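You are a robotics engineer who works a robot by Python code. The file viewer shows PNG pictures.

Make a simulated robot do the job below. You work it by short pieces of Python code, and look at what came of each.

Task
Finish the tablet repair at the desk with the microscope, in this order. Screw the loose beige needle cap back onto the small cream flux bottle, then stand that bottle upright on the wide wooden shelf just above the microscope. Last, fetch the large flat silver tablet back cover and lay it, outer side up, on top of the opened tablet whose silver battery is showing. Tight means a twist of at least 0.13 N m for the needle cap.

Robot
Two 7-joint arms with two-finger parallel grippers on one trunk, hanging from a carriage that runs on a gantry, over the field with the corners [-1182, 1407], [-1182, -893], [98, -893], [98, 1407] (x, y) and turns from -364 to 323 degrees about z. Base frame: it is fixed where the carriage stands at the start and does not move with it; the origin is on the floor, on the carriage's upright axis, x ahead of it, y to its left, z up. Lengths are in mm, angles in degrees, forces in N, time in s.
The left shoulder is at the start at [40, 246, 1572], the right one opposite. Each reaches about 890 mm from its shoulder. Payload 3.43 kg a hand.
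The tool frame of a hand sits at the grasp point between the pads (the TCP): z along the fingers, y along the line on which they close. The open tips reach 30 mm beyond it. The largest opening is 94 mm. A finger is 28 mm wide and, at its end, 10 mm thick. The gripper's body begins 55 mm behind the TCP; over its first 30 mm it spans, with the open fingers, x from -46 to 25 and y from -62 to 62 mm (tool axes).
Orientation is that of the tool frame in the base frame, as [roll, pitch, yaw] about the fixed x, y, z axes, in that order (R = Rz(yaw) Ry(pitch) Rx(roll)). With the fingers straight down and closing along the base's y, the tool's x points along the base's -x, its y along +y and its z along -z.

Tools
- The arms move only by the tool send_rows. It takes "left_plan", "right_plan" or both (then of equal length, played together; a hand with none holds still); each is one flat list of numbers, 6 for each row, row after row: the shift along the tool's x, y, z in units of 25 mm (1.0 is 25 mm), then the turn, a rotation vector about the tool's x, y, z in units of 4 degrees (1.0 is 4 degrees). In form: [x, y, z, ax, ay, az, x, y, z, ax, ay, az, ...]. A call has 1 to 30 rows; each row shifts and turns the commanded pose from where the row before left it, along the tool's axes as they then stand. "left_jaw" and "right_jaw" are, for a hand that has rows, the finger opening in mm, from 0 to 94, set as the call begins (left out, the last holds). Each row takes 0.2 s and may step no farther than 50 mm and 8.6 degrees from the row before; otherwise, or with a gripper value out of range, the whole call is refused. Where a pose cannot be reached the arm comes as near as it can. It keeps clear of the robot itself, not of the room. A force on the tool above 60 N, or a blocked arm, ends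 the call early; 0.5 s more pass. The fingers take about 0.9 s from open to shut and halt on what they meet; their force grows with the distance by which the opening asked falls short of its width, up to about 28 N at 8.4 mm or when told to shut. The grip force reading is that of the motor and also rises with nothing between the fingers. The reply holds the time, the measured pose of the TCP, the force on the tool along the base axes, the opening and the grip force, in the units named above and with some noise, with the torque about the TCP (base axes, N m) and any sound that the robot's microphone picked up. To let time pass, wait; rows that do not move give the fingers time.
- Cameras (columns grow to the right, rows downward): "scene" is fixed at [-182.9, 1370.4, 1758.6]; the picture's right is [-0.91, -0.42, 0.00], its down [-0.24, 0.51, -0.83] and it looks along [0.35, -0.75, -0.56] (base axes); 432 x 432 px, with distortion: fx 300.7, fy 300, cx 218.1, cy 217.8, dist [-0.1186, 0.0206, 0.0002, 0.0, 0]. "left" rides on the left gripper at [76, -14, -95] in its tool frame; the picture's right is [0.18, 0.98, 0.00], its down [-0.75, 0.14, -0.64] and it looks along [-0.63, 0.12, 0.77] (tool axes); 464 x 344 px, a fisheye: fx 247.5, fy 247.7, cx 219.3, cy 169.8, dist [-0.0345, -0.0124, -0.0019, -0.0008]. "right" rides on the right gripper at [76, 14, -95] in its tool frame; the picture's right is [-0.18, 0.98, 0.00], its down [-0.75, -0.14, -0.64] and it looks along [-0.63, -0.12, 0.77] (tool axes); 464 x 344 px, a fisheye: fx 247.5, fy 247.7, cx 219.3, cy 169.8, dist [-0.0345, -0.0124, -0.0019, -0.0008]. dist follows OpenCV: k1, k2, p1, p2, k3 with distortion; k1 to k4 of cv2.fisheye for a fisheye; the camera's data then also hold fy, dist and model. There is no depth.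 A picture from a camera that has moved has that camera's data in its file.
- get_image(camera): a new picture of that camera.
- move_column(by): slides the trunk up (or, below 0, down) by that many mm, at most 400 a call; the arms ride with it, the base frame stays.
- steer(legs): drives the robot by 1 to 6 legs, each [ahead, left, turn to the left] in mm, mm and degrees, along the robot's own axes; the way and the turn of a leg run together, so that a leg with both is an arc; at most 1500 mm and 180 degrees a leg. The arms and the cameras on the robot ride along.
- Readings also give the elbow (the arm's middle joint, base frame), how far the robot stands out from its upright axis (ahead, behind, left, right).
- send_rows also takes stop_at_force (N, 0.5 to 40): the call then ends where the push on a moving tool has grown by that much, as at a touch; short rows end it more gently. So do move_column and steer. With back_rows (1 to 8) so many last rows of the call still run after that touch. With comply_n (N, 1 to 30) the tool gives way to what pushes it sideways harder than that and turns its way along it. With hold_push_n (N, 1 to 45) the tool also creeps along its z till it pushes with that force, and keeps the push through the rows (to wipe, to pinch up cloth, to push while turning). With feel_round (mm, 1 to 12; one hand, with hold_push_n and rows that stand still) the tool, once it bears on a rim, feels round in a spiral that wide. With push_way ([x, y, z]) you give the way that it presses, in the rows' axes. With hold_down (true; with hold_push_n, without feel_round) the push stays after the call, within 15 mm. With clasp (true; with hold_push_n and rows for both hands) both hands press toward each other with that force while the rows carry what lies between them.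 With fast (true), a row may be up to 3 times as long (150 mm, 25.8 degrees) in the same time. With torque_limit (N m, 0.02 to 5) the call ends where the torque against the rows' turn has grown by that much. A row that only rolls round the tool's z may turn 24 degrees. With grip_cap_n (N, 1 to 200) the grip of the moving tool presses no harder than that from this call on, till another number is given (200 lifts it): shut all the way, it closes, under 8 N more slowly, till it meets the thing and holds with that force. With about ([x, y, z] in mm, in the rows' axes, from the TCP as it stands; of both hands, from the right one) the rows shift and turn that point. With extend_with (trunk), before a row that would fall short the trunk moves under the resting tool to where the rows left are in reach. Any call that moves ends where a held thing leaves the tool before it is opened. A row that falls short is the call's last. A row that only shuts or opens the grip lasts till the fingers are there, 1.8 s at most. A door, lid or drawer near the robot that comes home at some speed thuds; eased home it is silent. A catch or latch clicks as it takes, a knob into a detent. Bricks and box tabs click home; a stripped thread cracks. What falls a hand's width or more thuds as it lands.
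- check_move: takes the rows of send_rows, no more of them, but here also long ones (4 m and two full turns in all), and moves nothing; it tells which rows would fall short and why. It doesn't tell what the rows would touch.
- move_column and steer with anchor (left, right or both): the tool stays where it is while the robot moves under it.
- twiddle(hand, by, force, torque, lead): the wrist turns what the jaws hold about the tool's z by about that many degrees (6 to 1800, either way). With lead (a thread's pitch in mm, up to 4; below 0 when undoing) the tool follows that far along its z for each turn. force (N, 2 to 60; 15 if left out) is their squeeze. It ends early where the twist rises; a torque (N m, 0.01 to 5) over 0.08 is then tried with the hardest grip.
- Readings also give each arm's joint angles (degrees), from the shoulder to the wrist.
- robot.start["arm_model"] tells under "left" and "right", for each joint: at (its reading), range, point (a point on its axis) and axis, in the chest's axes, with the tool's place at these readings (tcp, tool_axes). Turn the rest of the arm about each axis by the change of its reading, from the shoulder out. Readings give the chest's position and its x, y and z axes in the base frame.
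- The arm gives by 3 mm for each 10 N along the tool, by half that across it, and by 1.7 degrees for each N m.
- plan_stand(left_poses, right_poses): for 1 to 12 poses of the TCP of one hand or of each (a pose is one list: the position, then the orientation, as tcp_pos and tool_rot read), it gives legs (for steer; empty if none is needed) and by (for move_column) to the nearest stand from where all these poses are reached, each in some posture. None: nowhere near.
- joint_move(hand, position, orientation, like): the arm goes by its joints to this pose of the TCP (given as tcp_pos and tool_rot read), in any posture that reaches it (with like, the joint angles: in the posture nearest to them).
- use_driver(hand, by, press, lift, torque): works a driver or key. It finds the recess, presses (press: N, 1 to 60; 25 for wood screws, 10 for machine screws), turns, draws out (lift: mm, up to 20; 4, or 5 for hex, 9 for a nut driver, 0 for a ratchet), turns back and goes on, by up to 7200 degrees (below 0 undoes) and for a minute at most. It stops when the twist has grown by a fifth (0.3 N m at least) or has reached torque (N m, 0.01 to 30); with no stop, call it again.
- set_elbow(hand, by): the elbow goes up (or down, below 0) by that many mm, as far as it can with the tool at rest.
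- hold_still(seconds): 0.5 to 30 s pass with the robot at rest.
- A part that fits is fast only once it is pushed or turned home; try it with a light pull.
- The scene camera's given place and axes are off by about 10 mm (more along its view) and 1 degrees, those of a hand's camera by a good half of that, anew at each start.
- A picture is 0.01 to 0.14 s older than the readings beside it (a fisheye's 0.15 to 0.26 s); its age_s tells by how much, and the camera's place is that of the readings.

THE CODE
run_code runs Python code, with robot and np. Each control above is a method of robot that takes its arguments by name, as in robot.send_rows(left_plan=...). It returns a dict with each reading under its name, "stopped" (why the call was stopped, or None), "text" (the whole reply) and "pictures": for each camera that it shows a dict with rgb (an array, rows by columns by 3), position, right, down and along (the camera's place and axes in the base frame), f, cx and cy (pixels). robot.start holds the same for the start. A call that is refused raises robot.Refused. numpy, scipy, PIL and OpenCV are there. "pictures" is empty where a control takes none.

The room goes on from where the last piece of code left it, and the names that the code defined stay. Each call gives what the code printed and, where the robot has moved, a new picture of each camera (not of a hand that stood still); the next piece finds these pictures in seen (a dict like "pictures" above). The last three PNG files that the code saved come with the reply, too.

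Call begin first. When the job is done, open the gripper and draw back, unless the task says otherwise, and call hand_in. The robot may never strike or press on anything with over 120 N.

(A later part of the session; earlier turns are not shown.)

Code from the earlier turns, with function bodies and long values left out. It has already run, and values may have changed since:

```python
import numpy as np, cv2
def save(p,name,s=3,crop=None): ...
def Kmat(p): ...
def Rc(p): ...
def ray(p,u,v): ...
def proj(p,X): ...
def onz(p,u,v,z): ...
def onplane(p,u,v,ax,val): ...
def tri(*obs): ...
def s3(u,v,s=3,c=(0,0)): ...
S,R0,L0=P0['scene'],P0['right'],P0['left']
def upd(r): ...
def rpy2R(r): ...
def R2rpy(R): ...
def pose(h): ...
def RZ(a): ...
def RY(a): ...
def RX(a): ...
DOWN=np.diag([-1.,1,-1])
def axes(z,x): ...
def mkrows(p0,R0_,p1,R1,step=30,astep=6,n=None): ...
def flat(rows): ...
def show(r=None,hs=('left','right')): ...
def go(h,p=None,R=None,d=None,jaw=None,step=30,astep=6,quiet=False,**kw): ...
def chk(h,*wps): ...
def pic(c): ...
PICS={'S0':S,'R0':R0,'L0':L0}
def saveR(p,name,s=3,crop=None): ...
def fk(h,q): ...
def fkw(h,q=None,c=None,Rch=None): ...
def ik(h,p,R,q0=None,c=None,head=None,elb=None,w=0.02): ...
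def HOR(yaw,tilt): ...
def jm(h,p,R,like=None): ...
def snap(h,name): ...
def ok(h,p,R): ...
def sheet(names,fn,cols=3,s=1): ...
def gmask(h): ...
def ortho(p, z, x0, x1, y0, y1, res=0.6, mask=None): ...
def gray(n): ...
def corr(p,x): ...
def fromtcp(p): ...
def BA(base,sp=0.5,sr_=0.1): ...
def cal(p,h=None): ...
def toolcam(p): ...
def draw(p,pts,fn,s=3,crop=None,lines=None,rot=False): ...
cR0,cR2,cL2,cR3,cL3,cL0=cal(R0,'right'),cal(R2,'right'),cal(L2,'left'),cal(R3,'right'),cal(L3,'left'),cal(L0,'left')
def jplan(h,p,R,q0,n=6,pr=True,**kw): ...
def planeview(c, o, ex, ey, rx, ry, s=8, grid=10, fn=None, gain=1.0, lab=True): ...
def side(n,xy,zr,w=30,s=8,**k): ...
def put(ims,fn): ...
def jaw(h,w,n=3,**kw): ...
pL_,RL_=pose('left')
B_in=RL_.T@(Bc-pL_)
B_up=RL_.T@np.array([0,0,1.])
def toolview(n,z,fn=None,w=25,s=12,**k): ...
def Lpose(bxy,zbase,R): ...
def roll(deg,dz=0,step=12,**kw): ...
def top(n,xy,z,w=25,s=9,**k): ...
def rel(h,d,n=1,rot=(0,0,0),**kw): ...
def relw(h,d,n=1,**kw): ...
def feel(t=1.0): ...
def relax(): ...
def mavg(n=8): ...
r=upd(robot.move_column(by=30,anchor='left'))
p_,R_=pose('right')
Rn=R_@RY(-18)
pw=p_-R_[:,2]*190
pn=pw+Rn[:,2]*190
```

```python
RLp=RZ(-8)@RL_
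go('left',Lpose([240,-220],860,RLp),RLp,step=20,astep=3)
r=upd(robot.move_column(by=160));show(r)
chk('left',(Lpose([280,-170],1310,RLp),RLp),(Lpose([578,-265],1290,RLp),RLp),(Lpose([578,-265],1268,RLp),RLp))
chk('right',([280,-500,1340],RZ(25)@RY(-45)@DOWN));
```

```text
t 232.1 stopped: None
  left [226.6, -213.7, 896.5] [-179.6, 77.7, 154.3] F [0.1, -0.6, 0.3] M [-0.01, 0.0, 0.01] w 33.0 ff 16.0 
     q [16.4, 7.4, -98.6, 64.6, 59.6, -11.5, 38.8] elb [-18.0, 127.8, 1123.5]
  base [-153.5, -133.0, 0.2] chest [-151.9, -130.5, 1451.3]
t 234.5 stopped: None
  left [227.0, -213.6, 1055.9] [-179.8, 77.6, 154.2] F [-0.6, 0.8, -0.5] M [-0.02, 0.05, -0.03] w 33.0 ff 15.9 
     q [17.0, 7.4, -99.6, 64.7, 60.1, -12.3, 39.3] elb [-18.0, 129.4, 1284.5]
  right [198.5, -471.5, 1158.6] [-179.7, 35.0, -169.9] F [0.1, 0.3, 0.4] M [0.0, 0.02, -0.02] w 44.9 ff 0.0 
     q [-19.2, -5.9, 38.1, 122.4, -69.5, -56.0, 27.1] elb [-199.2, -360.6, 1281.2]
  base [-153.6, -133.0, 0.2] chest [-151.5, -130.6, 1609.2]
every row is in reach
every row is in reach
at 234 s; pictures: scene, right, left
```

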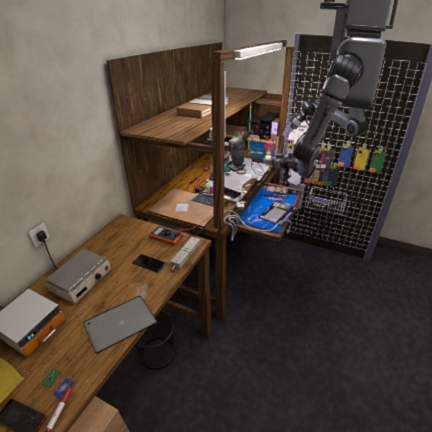

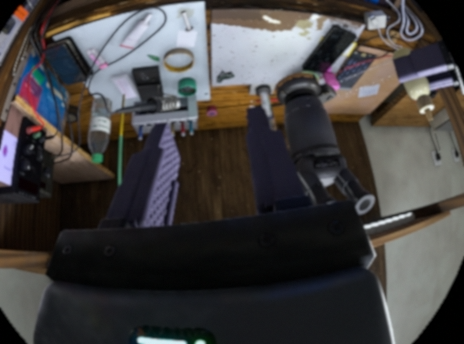

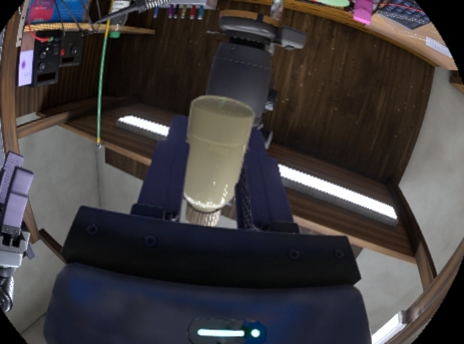

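```python
go('left',Lpose([280,-170],1310,RLp),RLp,step=25)
go('right',[290,-500,1380],RZ(25)@RY(-40)@DOWN,jaw=94)
snap('right','r30');snap('left','l30')
save(PICS['r30']['rgb'][::-1,::-1],'a.png',3)
```

```text
t 237.3 stopped: None
  left [267.2, -162.7, 1347.2] [-178.1, 77.9, 155.9] F [0.1, 0.3, -1.0] M [0.01, -0.02, 0.0] w 33.0 ff 16.2 
     q [32.2, 26.4, -91.7, 124.8, 64.1, -43.7, 8.0] elb [56.4, 240.5, 1339.7]
  base [-153.6, -133.0, 0.2] chest [-152.2, -130.9, 1609.3]
t 239.5 stopped: None
  right [288.7, -500.8, 1380.0] [-179.6, 39.9, -154.9] F [0.0, 0.5, 0.7] M [-0.01, 0.0, 0.02] w 93.9 ff 0.1 
     q [-10.7, 68.2, 21.4, 128.0, -70.1, -14.4, 89.6] elb [-104.3, -697.1, 1490.1]
  base [-153.6, -133.0, 0.2] chest [-152.3, -130.9, 1609.4]
at 240 s; pictures: scene, right, left, a.png
```

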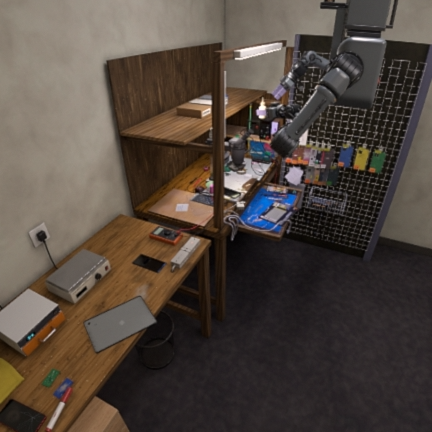

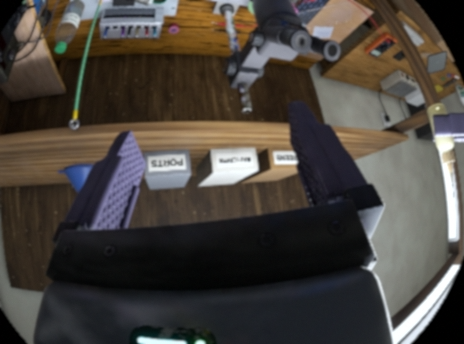

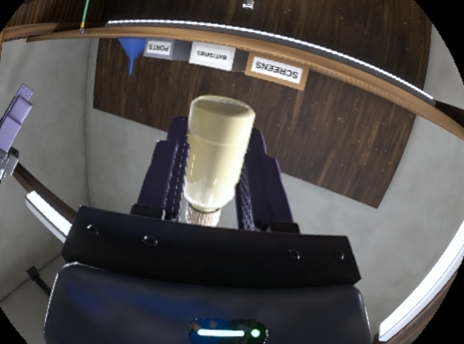

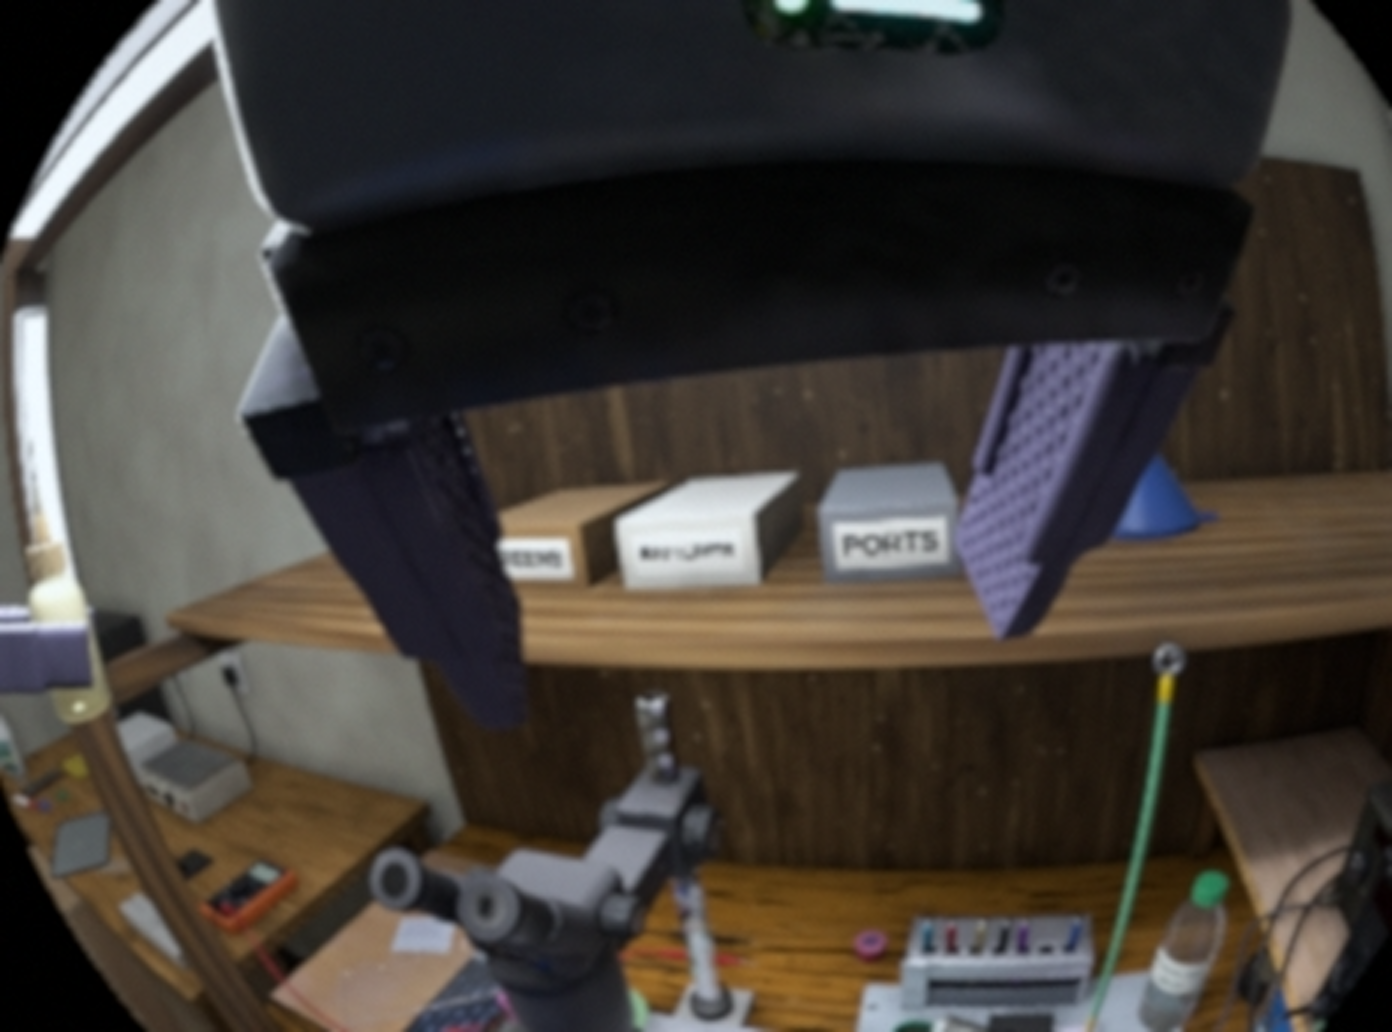

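```python
c=cal(PICS['r30'])
def rot3(u,v): return s3(1391-u,1031-v)
print('corner',tri((c,*rot3(168,620)),(cR3,*s3(1222,513))))
for u,v in[(600,648),(800,648),(1000,640)]: print('top edge',onz(c,*rot3(u,v),1271))
for u,v in[(600,667),(800,669)]: print('low edge',onplane(c,*rot3(u,v),0,530))
print('box',onz(c,*rot3(590,584),1271),onz(c,*rot3(760,583),1271),tri((c,*rot3(590,584)),(cR3,*s3(790,598)),(cL3,*s3(625,603))))
print('eyes',tri((c,*rot3(487,903)),(cR3,*s3(798,373)),(cL3,*s3(428,386))),tri((c,*rot3(397,878)),(cL3,*s3(507,377))))
if ok('left',Lpose([400,-230],1310,RLp),RLp): go('left',Lpose([400,-230],1310,RLp),RLp,step=20)
snap('right','r31');snap('left','l31')
p_,R_=pose('left');b=p_+R_@B_in;print(b,(R_@B_up).round(3).tolist())
put([side('r31',b[:2],(1295,1455),35,6,gain=1.2),side('l31',b[:2],(1295,1455),35,6)],'a.png')
```

```text
corner (array([ 534.9,  220.2, 1259.3]), array([1.6, 1.6]))
top edge [ 507.7 -340.1 1271. ]
top edge [ 510.1 -451.  1271. ]
top edge [ 513.6 -550.7 1271. ]
low edge [ 530.  -324.9 1249.8]
low edge [ 530.  -445.1 1250.8]
box [ 631.7 -269.4 1271. ] [ 625.3 -400.  1271. ] (array([ 631.9, -268.7, 1272. ]), array([1.2, 0.6, 1.1]))
eyes (array([ 387.9, -315.9, 1178.4]), array([0.7, 1.2, 0.7])) (array([ 387.5, -253.5, 1179.1]), array([0.9, 0.9]))
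t 242.3 stopped: None
  left [388.8, -224.3, 1346.9] [-178.1, 78.1, 156.4] F [0.1, 0.1, -1.4] M [0.0, 0.01, 0.03] w 33.0 ff 16.1 
     q [41.5, 17.4, -81.9, 102.6, 38.0, -45.7, 32.7] elb [112.8, 186.6, 1365.2]
  base [-153.6, -133.0, 0.2] chest [-152.2, -130.9, 1609.7]
[ 401.  -229.3 1310.8] [-0.002, 0.004, 1.0]
view dir [0.6, 0.8, 0.0] right [0.8, -0.6, 0.0] cam [ 173.1 -533.1 1406.7]
view dir [0.946, -0.325, 0.0] right [-0.325, -0.946, 0.0] cam [ 277.5 -186.8 1286.4]
at 243 s; pictures: scene, left, a.png
```

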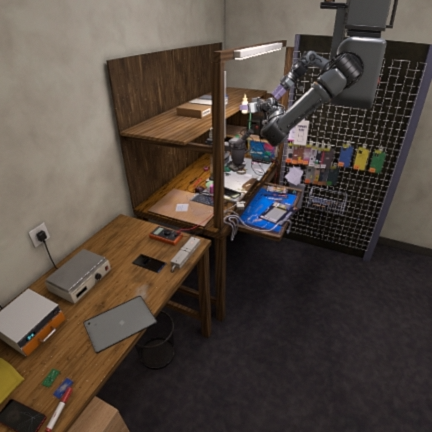

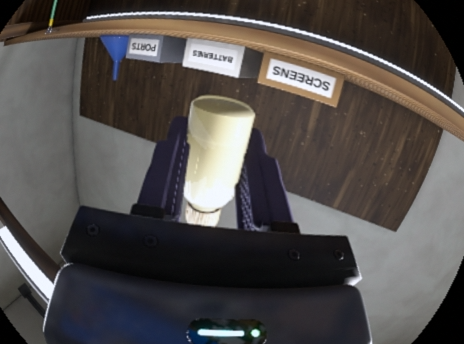

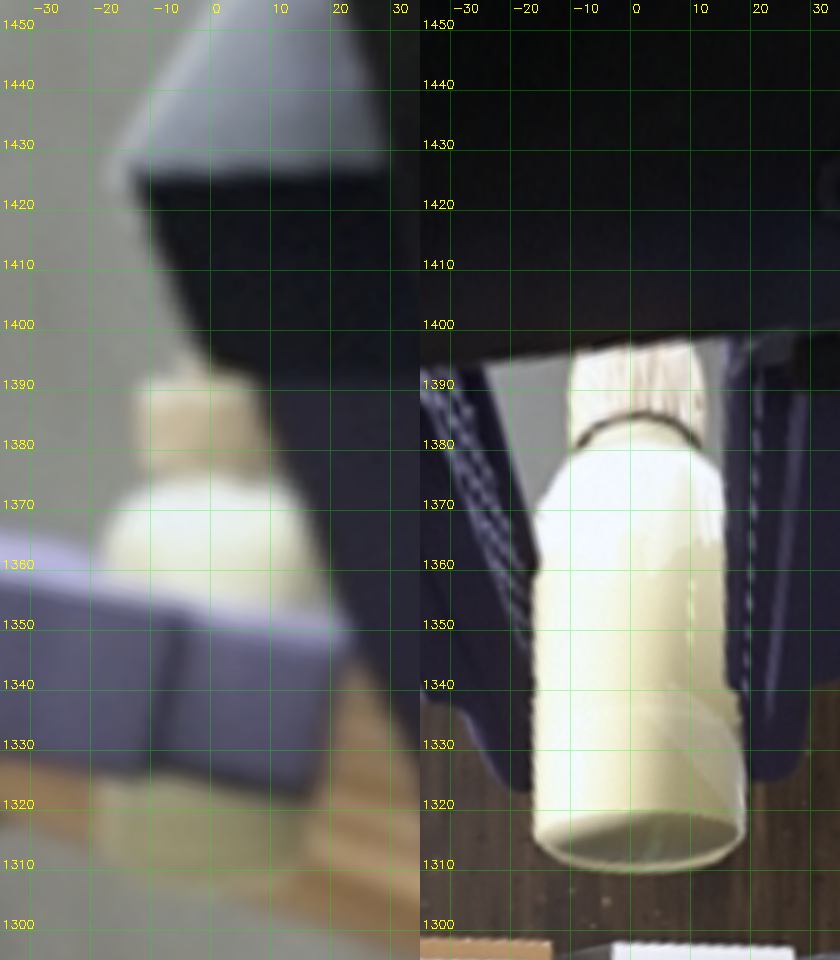

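```python
p=Lpose([572,-268],1296,RLp)
if ok('left',p,RLp): go('left',p,RLp,step=15,stop_at_force=4)
snap('right','r32');snap('left','l32')
save(PICS['r32']['rgb'][::-1,::-1],'a.png',3)
```

```text
t 250.7 stopped: None
  left [559.3, -263.0, 1330.5] [-178.2, 78.1, 156.0] F [0.2, 0.4, -0.5] M [0.0, 0.0, -0.03] w 33.0 ff 16.5 
     q [50.9, 0.6, -70.0, 61.1, 14.5, -26.5, 48.4] elb [158.0, 88.8, 1405.8]
  base [-153.5, -133.0, 0.2] chest [-152.1, -129.1, 1611.3]
at 252 s; pictures: scene, left, a.png
```

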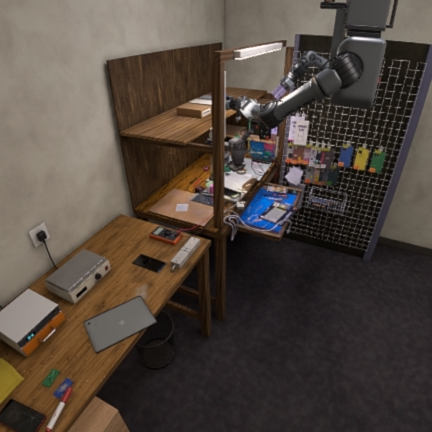

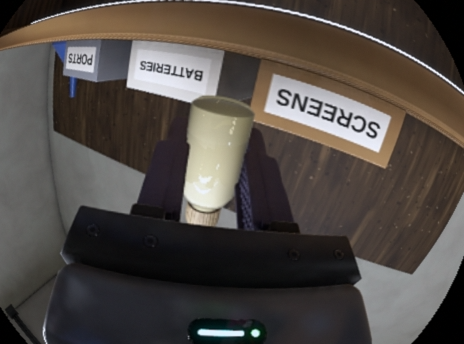

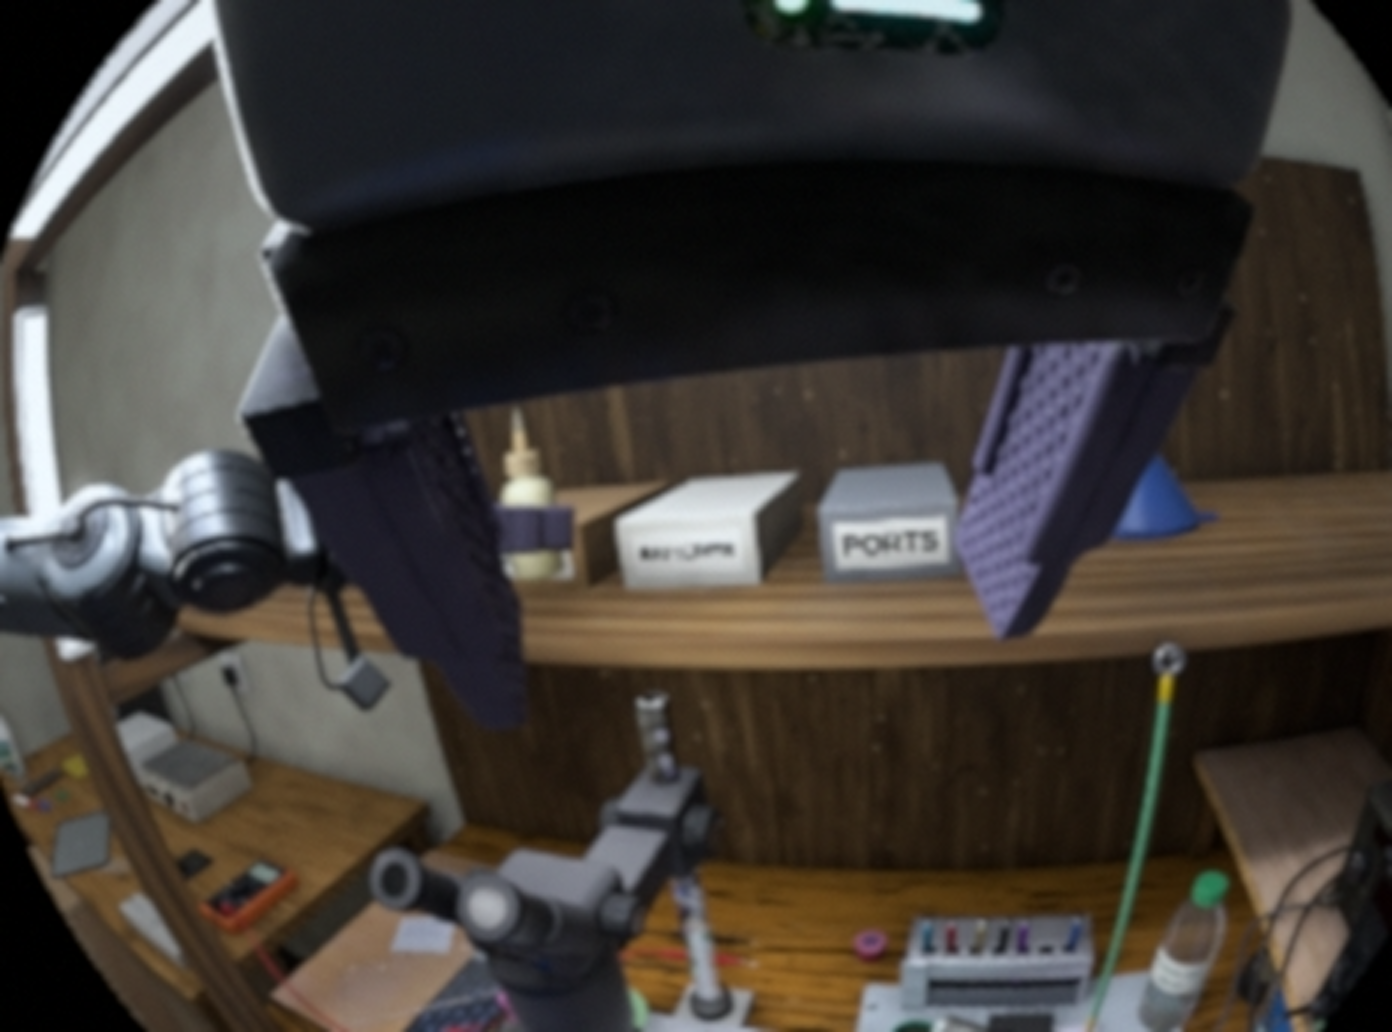

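```python
go('left',Lpose([572,-268],1279,RLp),RLp,step=4,stop_at_force=2.5)
r=go('left',Lpose([572,-268],1261,RLp),RLp,step=0.7,stop_at_force=2.2)
p_,R_=pose('left');print(p_+R_@B_in);feel()
snap('right','r33')
side('r33',[572,-268],(1250,1410),45,6,gain=1.2,fn='a.png');
```

```text
t 253.1 stopped: None
  left [560.8, -261.8, 1316.1] [-179.7, 77.8, 154.5] F [-0.3, 0.1, -0.3] M [0.02, -0.04, -0.02] w 33.0 ff 16.5 
     q [51.2, 0.3, -72.0, 58.9, 15.2, -25.4, 50.0] elb [156.9, 88.1, 1406.5]
  base [-153.5, -133.0, 0.2] chest [-152.0, -128.9, 1610.9]
t 258.2 stopped: stopped in row 23 (left hand): the force on the tool changed by as much as was asked; the commanded pose now lies on the row's line, as far along as the tool got
  left [560.5, -262.4, 1303.2] [-179.7, 77.7, 154.7] F [-0.2, -0.7, 0.0] M [0.0, 0.0, 0.01] w 33.0 ff 16.1 
     q [50.4, -0.7, -72.4, 56.5, 16.1, -23.6, 49.7] elb [154.4, 79.3, 1401.1]
  base [-153.5, -133.0, 0.2] chest [-152.1, -129.1, 1610.9]
[ 572.6 -267.5 1267.3]
R F [-0.2, -0.5, 0.3] M [0.0, 0.01, 0.01] | L F [-0.2, 0.0, 1.0] M [-0.01, -0.03, 0.0] z [288.8, -500.8, 1379.7] [560.5, -262.4, 1303.2]
view dir [0.833, 0.554, 0.0] right [0.554, -0.833, 0.0] cam [ 173.1 -533.2 1406.7]
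at 260 s; pictures: scene, left, a.png
```

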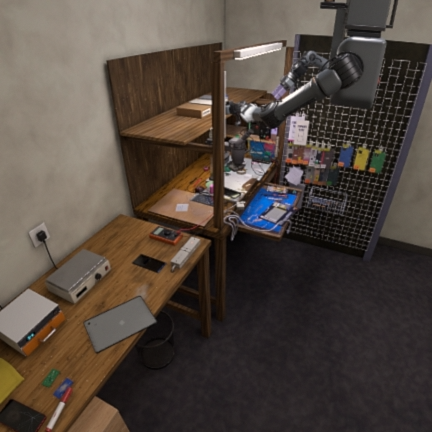

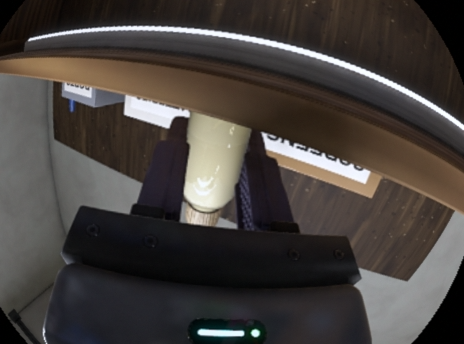

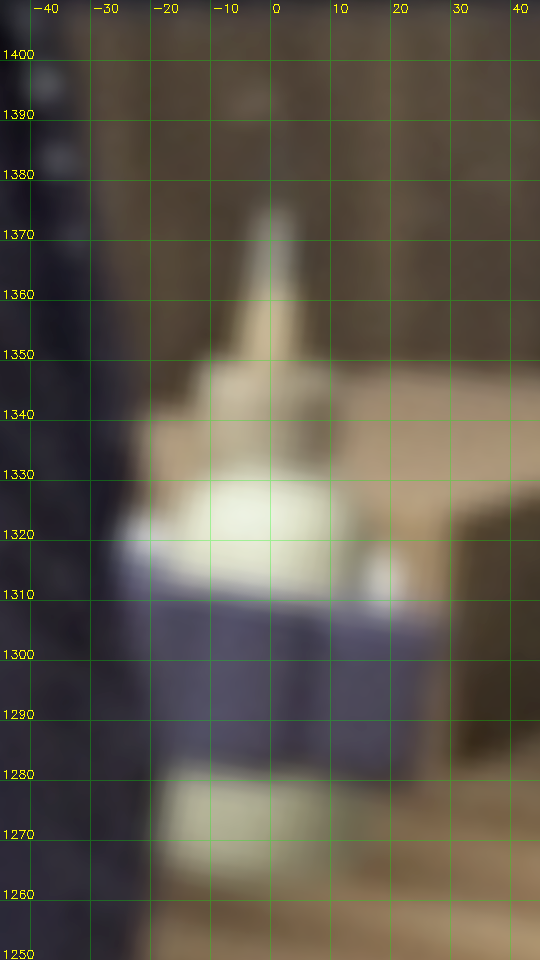

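```python
jaw('left',37,5)
jaw('left',60,4)
p_,R_=pose('left')
go('left',p_-R_[:,2]*60,step=8,stop_at_force=3)
go('left',p_-R_[:,2]*190+[0,0,10],step=25)
snap('right','r34');snap('left','l34')
put([side('r34',[572,-268],(1250,1410),45,6,gain=1.2),side('l34',[572,-268],(1250,1410),45,6,gain=1.2)],'a.png')
```

```text
t 261.1 stopped: None
  left [560.5, -262.3, 1303.2] [-179.7, 77.7, 154.7] F [0.2, 0.0, -0.2] M [-0.02, -0.01, -0.01] w 37.4 ff 0.0 
     q [50.4, -0.7, -72.3, 56.5, 16.1, -23.5, 49.7] elb [154.4, 79.3, 1401.1]
  base [-153.6, -133.0, 0.2] chest [-152.2, -129.0, 1610.9]
t 262.6 stopped: None
  left [560.6, -262.1, 1303.2] [-179.7, 77.8, 154.2] F [0.2, 0.0, -0.5] M [0.02, -0.01, -0.04] w 59.9 ff 0.0 
     q [50.4, -0.5, -72.2, 56.6, 15.6, -23.1, 49.8] elb [156.8, 84.4, 1403.1]
  base [-153.6, -133.0, 0.2] chest [-152.2, -129.0, 1610.9]
t 265.4 stopped: None
  left [506.6, -235.9, 1316.1] [-179.6, 77.8, 154.4] F [-0.2, -0.3, 0.4] M [-0.02, 0.01, 0.0] w 59.9 ff 0.2 
     q [45.7, 9.3, -72.9, 76.8, 19.2, -31.8, 45.5] elb [137.0, 142.7, 1383.4]
  base [-153.6, -133.0, 0.2] chest [-152.2, -129.1, 1610.9]
t 267.1 stopped: None
  left [394.1, -182.4, 1353.4] [-179.7, 77.6, 154.1] F [0.9, 0.2, -0.5] M [-0.01, 0.0, -0.01] w 59.9 ff 0.0 
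     q [40.1, 24.7, -77.7, 108.2, 31.9, -44.8, 35.4] elb [101.0, 228.4, 1369.7]
  base [-153.5, -133.0, 0.2] chest [-152.1, -129.1, 1610.8]
view dir [0.833, 0.553, 0.0] right [0.553, -0.833, 0.0] cam [ 173.1 -533.1 1406.7]
view dir [0.919, -0.394, 0.0] right [-0.394, -0.919, 0.0] cam [ 283.  -144.2 1293.9]
at 268 s; pictures: scene, left, a.png
```

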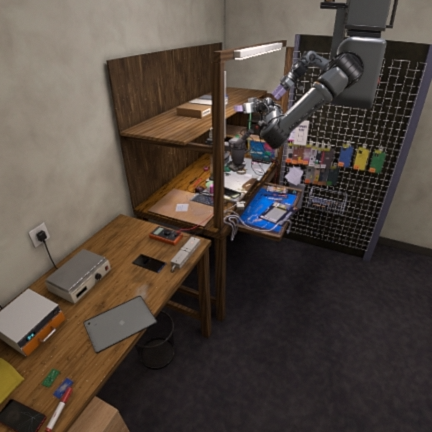

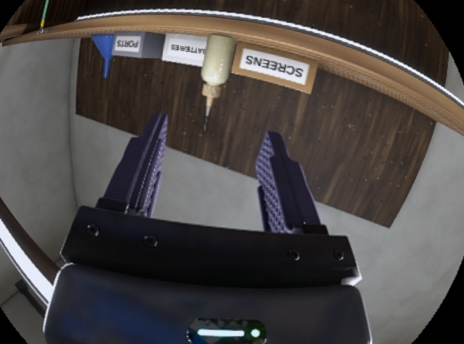

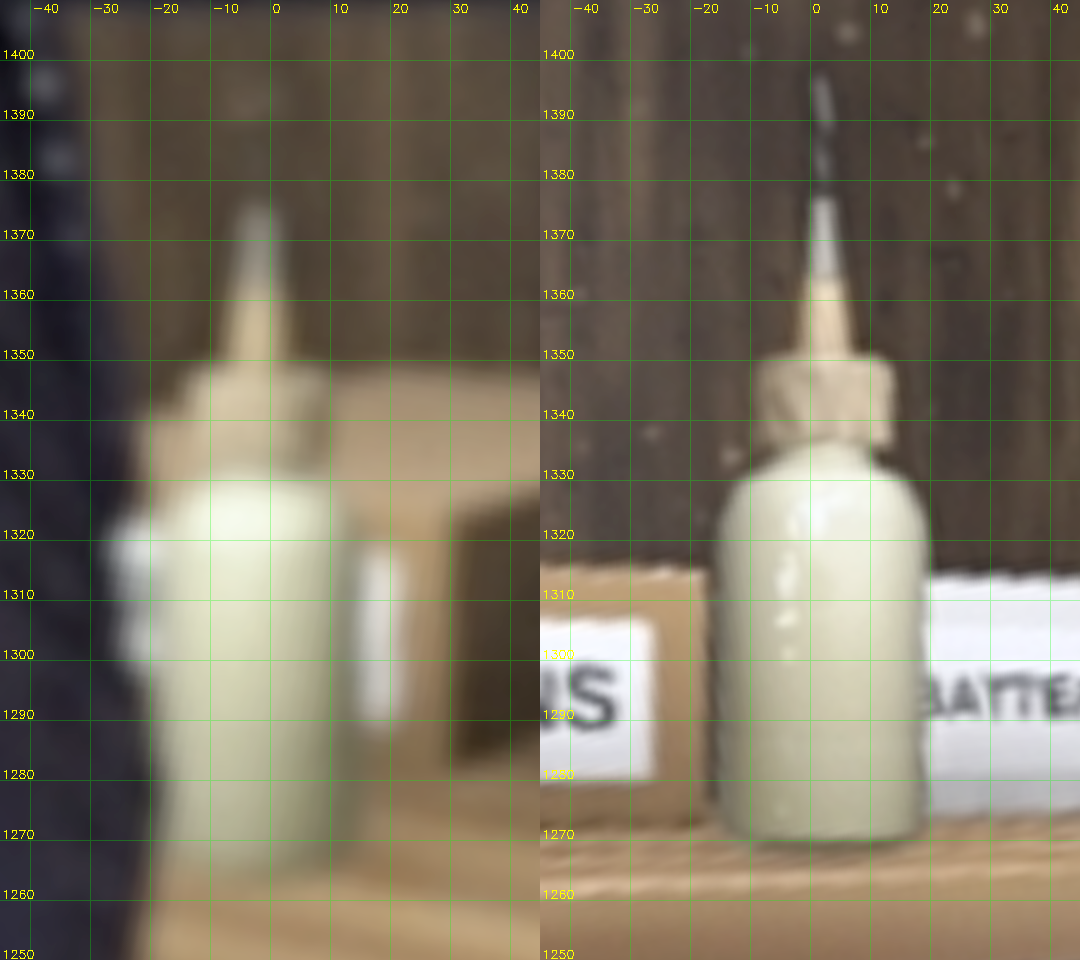

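```python
r=upd(robot.steer(legs=[[-280,40,0],[0,550,0]]));show(r)
qR=jplan('right',[20,130,1200],RY(-45)@DOWN,[-10,10,0,110,0,-50,0],n=5,elb=np.array([-400,180,1280]))
qL=jplan('left',[60,720,1180],RY(-40)@DOWN,[-10,10,0,110,0,-50,0],n=5,elb=np.array([-400,740,1280]))
```

```text
t 272.9 stopped: None
  left [112.0, 406.1, 1353.5] [-179.5, 77.7, 154.4] F [0.0, -0.7, -0.3] M [-0.02, -0.01, 0.0] w 59.9 ff 0.0 
     q [40.1, 24.6, -77.7, 108.1, 31.9, -44.7, 35.5] elb [-181.0, 818.0, 1370.6]
  right [8.2, 86.6, 1380.4] [-179.4, 40.0, -154.8] F [0.2, -0.5, 0.1] M [-0.01, 0.0, -0.01] w 93.9 ff 0.0 
     q [-10.8, 68.0, 21.4, 128.0, -70.0, -14.5, 89.5] elb [-386.7, -108.8, 1489.1]
  base [-434.0, 456.5, -0.0] chest [-435.3, 455.8, 1611.0]
goal [-15.7   1.9  18.7 119.6 -32.1 -56.2  19.8] 0.02
 elb [-388.3 -108.8 1491.4] wr [-104.7   34.9 1526.8] tcp [   6.5   85.6 1381.4] [-179.6   40.  -154.9]
 elb [-408.6  -62.4 1407.2] wr [-103.3   43.6 1474.2] tcp [  36.3   93.7 1355.3] [-176.5   51.2 -155.8]
 elb [-428.7    6.6 1340.1] wr [-104.6   62.1 1423.4] tcp [  50.2   93.6 1317.8] [-174.2   56.  -161.5]
 elb [-446.    92.4 1295.7] wr [-108.5   90.7 1376. ] tcp [  44.6  100.1 1264. ] [-175.6   53.7 -171.1]
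 elb [-458.   188.  1277.4] wr [-114.4  130.  1334.3] tcp [  20.  130. 1200.] [-180.   45. -180.]
goal [ -9.4   4.5   2.1 112.9 -10.  -63.1  11. ] 0.01
 elb [-183.7  815.3 1369.8] wr [ -56.   486.9 1394.1] tcp [ 110.8  405.1 1354.1] [-179.1   77.9  154.8]
 elb [-228.   790.6 1328.3] wr [ -38.4  499.7 1416.5] tcp [ 129.2  430.7 1359.5] [-168.5   72.2  169.7]
 elb [-283.5  768.6 1296.6] wr [ -20.9  549.3 1413. ] tcp [ 143.3  499.1 1331.7] [-168.4   64.1  175.9]
 elb [-348.2  748.6 1277.2] wr [ -22.4  627.  1379.5] tcp [ 128.6  600.7 1267.3] [-173.3   53.5  178.4]
 elb [-419.7  729.7 1272.7] wr [ -62.1  720.  1325.5] tcp [  60.  720. 1180.] [180.  40. 180.]
at 273 s; pictures: scene, right, left
```

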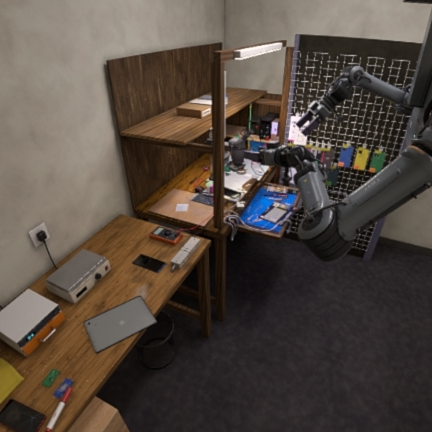

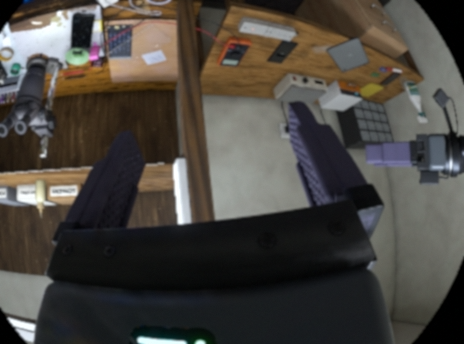

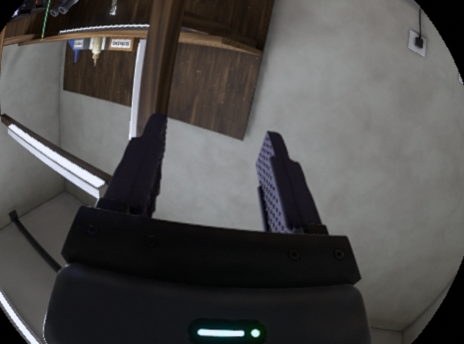

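```python
jm('right',[20,130,1200],RY(-45)@DOWN,qR)
jm('left',[60,720,1180],RY(-40)@DOWN,qL)
r=upd(robot.move_column(by=-170))
r=upd(robot.steer(legs=[[150,150,0]]));show(r)
go('left',[330,880,990],RY(-10)@DOWN,jaw=94)
snap('left','t0')
```

```text
t 275.9 stopped: None
  right [19.2, 130.7, 1199.7] [-180.0, 45.2, -179.7] F [-0.5, -0.4, 0.3] M [0.04, 0.02, 0.02] w 93.9 ff 0.1 
     q [-15.9, 2.4, 19.2, 119.9, -33.3, -55.8, 20.9] elb [-458.1, 184.9, 1278.6]
  base [-434.0, 456.9, -0.0] chest [-433.8, 459.0, 1611.5]
t 278.9 stopped: None
  left [58.8, 721.2, 1180.9] [-179.9, 40.2, -179.8] F [0.0, 0.9, 0.1] M [-0.01, 0.0, -0.01] w 59.9 ff 0.2 
     q [-9.9, 4.9, 1.5, 113.2, -9.4, -62.7, 11.3] elb [-421.4, 735.1, 1272.9]
  base [-434.0, 456.9, -0.0] chest [-434.0, 457.9, 1610.9]
t 283.5 stopped: None
  left [207.9, 871.1, 1010.2] [-179.9, 40.2, -179.8] F [0.1, 0.7, 0.5] M [0.01, 0.01, 0.03] w 59.9 ff 0.1 
     q [-9.8, 4.7, 1.5, 113.1, -9.1, -62.8, 10.9] elb [-272.8, 882.1, 1102.6]
  right [169.3, 281.3, 1030.4] [-179.9, 45.1, -179.7] F [0.3, 0.4, 0.1] M [0.0, 0.0, 0.01] w 93.9 ff 0.1 
     q [-15.9, 2.5, 19.0, 119.8, -33.1, -55.7, 20.8] elb [-309.2, 335.4, 1110.6]
  base [-284.6, 608.6, 0.1] chest [-285.5, 607.8, 1441.9]
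t 285.2 stopped: None
  left [330.5, 879.7, 991.2] [-179.9, 10.3, 180.0] F [0.0, -0.5, 0.7] M [0.0, -0.05, 0.0] w 93.9 ff 0.1 
     q [27.2, 1.7, 4.5, 71.5, -13.4, -88.5, 8.5] elb [-60.8, 868.0, 1154.0]
  base [-284.3, 609.0, 0.1] chest [-285.6, 608.0, 1441.9]
at 286 s; pictures: scene, right, left
```

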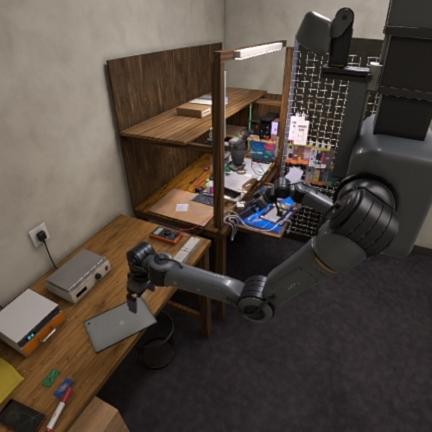

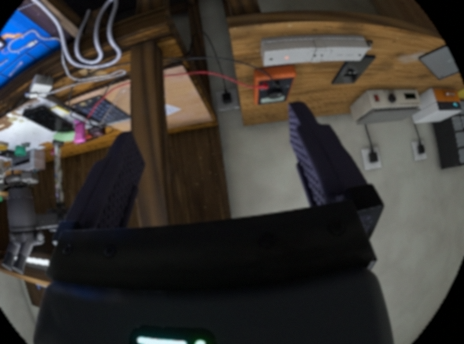

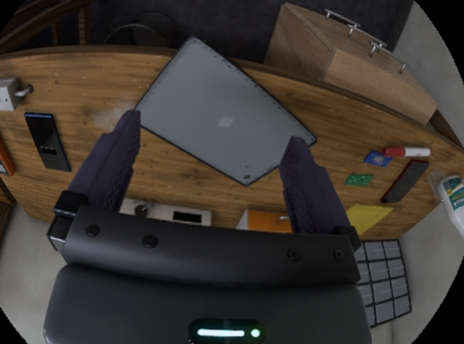

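```python
go('left',[400,860,930],RZ(15)@RY(-5)@DOWN);snap('left','t1')
go('left',[300,820,830],RY(-45)@DOWN);snap('left','t2')
save(PICS['t0'],'a.png',4,(100,10,350,220));save(PICS['t1'],'b.png',3);save(PICS['t2'],'c.png',3)
```

```text
t 287.1 stopped: None
  left [396.1, 861.0, 933.5] [-179.9, 5.0, -165.8] F [0.0, -0.9, -0.4] M [-0.01, -0.02, 0.0] w 93.9 ff 0.1 
     q [54.1, 0.6, -1.7, 17.2, -1.4, -66.4, 16.1] elb [48.5, 856.9, 1265.2]
  base [-284.3, 609.0, 0.1] chest [-285.5, 608.0, 1441.9]
t 289.6 stopped: None
  left [300.2, 820.1, 830.7] [180.0, 44.9, -179.8] F [0.0, 0.0, -0.7] M [0.03, 0.02, -0.02] w 93.9 ff 0.1 
     q [10.4, 8.5, -21.2, 62.9, 6.0, -27.8, 19.6] elb [-159.6, 896.9, 1115.7]
  base [-284.3, 609.0, 0.1] chest [-284.6, 608.6, 1441.8]
at 290 s; pictures: scene, left, a.png, b.png, c.png
```

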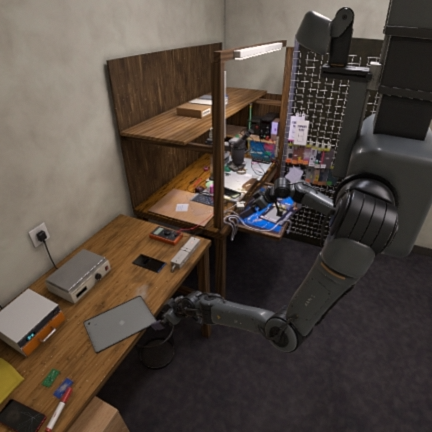

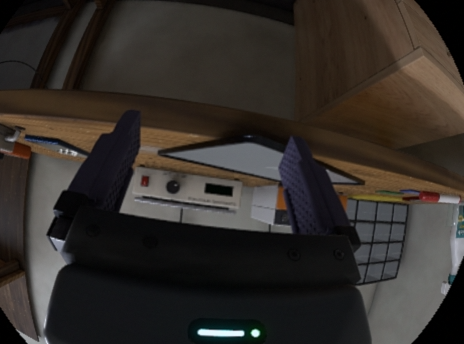

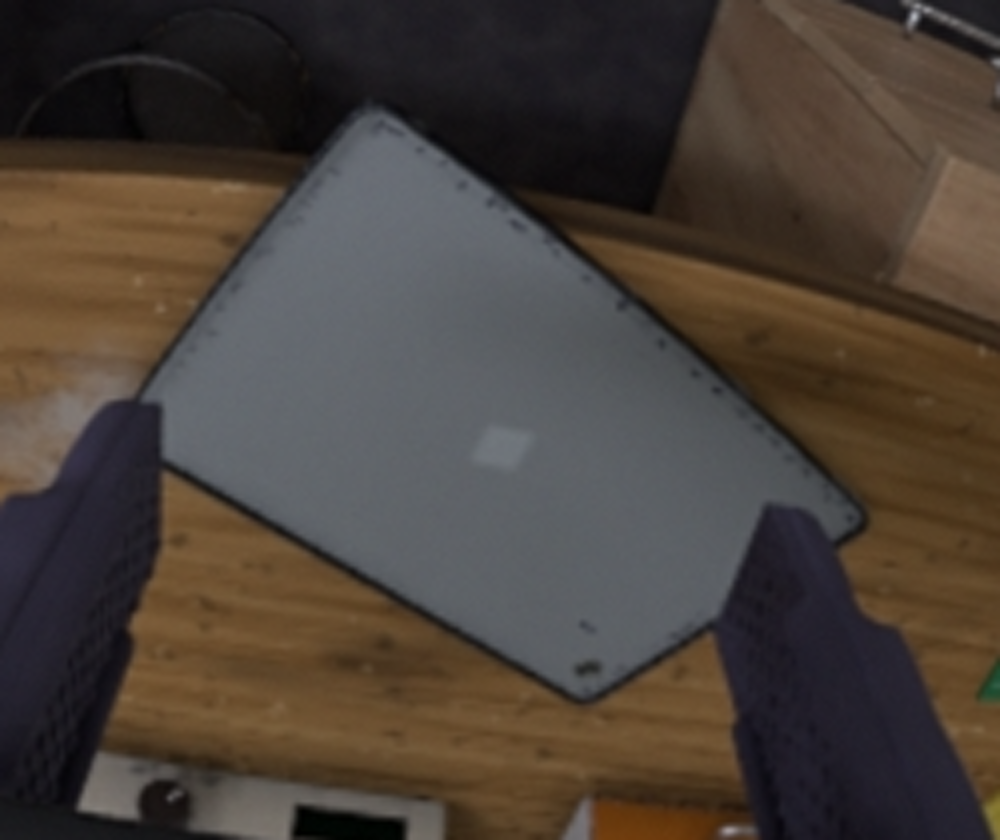

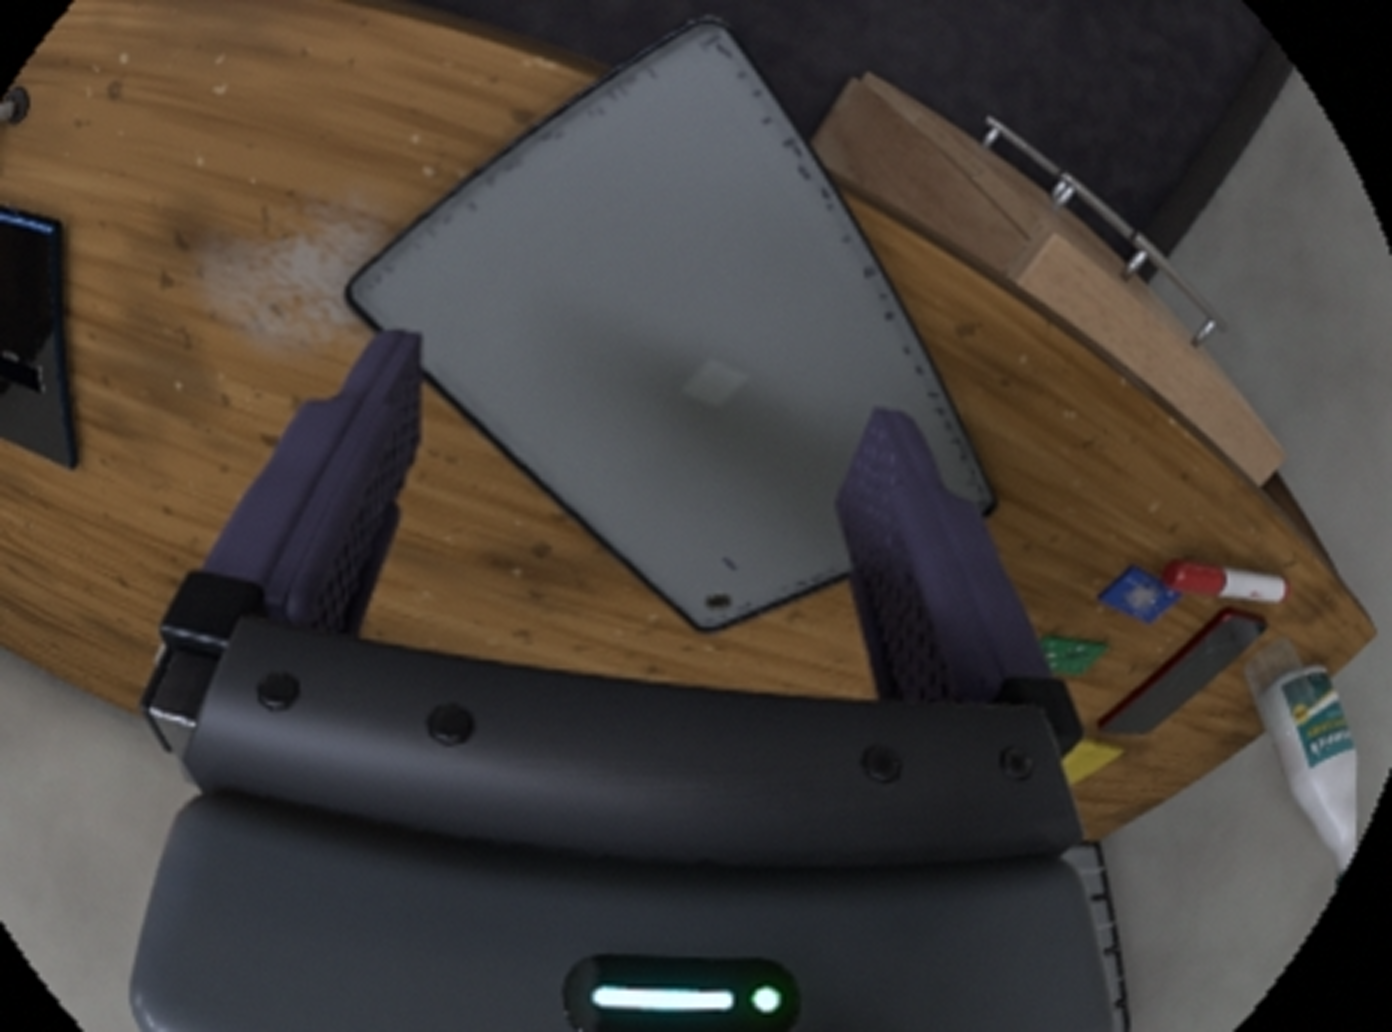

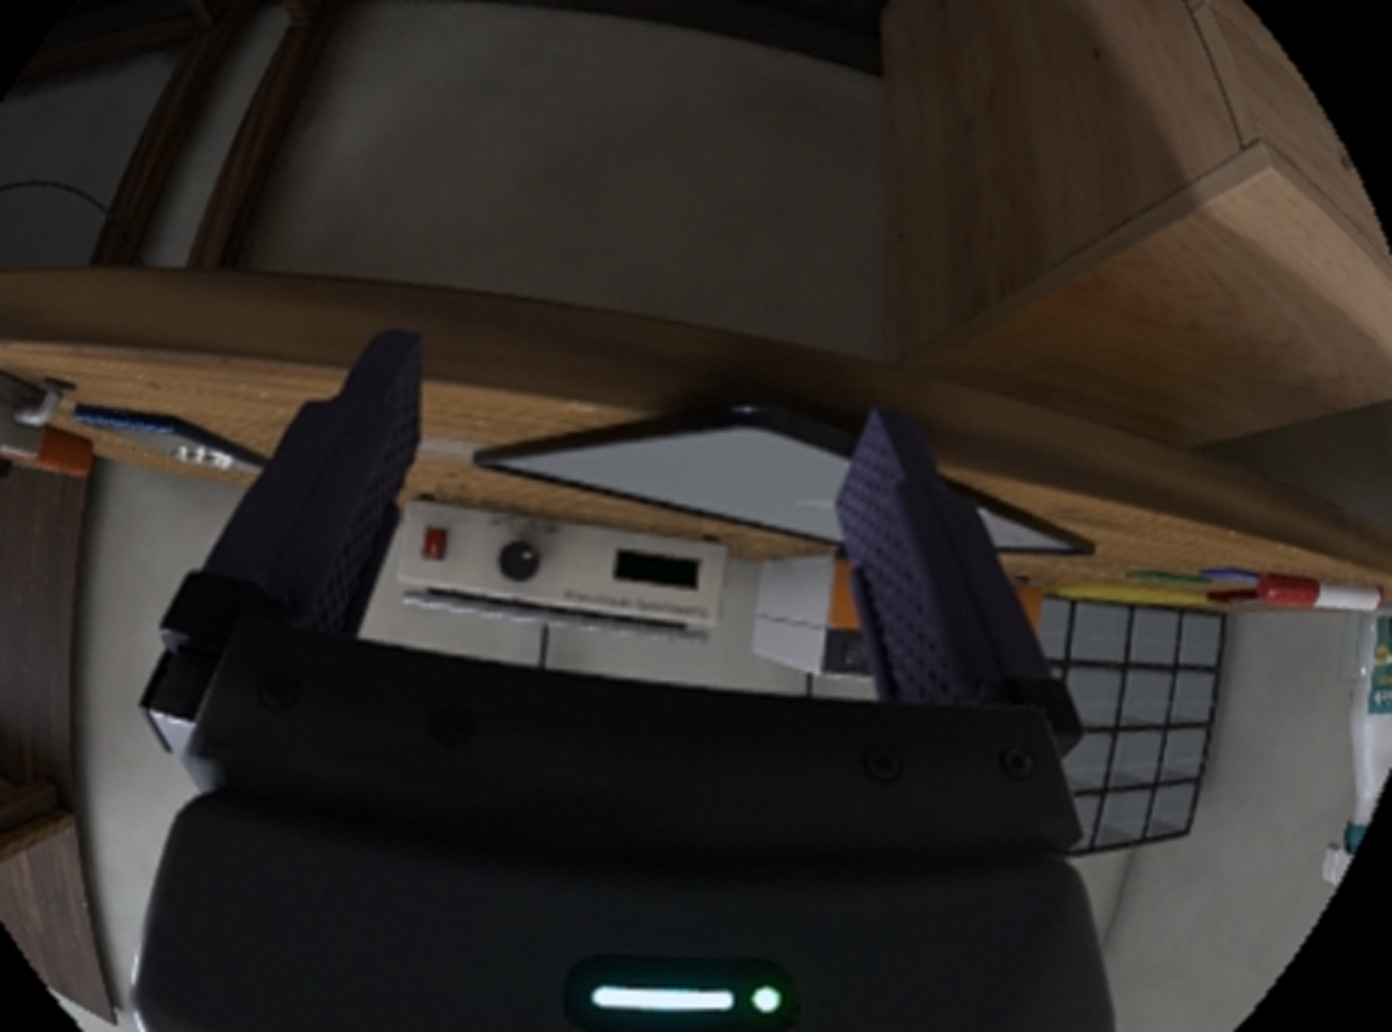

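```python
go('left',d=[-60,0,60])
T0,T1,T2=[cal(PICS[n]) for n in('t0','t1','t2')]
s4=lambda u,v:s3(u,v,4,(100,10))
print('logo',tri((T0,*s4(503,447)),(T1,*s3(716,382))))
print('cam hole',tri((T0,*s4(589,668)),(T1,*s3(717,600))))
print('near corner top',tri((T0,*s4(374,112)),(T1,*s3(708,28)),(T2,*s3(745,425))))
print('right corner',tri((T1,*s3(352,292)),(T2,*s3(486,461))))
print('speck',tri((T0,*s4(160,307)),(T1,*s3(428,171))),tri((T0,*s4(397,655)),(T1,*s3(540,550))))
print('blue card',tri((T0,378,158),(T1,*s3(1141,594))))
planeview(T1,[0,0,800],[0,-1,0],[1,0,0],(-1080,-700),(280,620),3,20,'a.png')
a=S['rgb'][280:370,70:170];b=pic('scene')['rgb'][280:370,70:170];save(np.hstack([a,b]),'b.png',6)
```

```text
t 291.2 stopped: None
  left [240.7, 819.6, 889.4] [179.9, 45.0, -179.9] F [0.5, 0.5, 0.4] M [-0.02, -0.01, 0.03] w 93.9 ff 0.0 
     q [-2.5, 13.4, -21.0, 88.0, 9.1, -39.2, 18.1] elb [-230.4, 922.4, 1104.7]
  base [-284.3, 608.9, 0.1] chest [-284.4, 608.4, 1441.8]
logo (array([444.4, 908.2, 801.1]), array([0.3, 0.3]))
cam hole (array([562.5, 972.6, 796.5]), array([0., 0.]))
near corner top (array([329.2, 845.6, 804.5]), array([2.1, 1.1, 2.5]))
right corner (array([460.3, 772.3, 803.9]), array([0.7, 0.7]))
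speck (array([409.9, 784.1, 795.3]), array([0.4, 0.4])) (array([589.7, 886.8, 778.9]), array([3.1, 3.1]))
blue card (array([ 453.3, 1203.8,  799.6]), array([0.8, 0.8]))
at 291 s; pictures: scene, left, a.png, b.png
```

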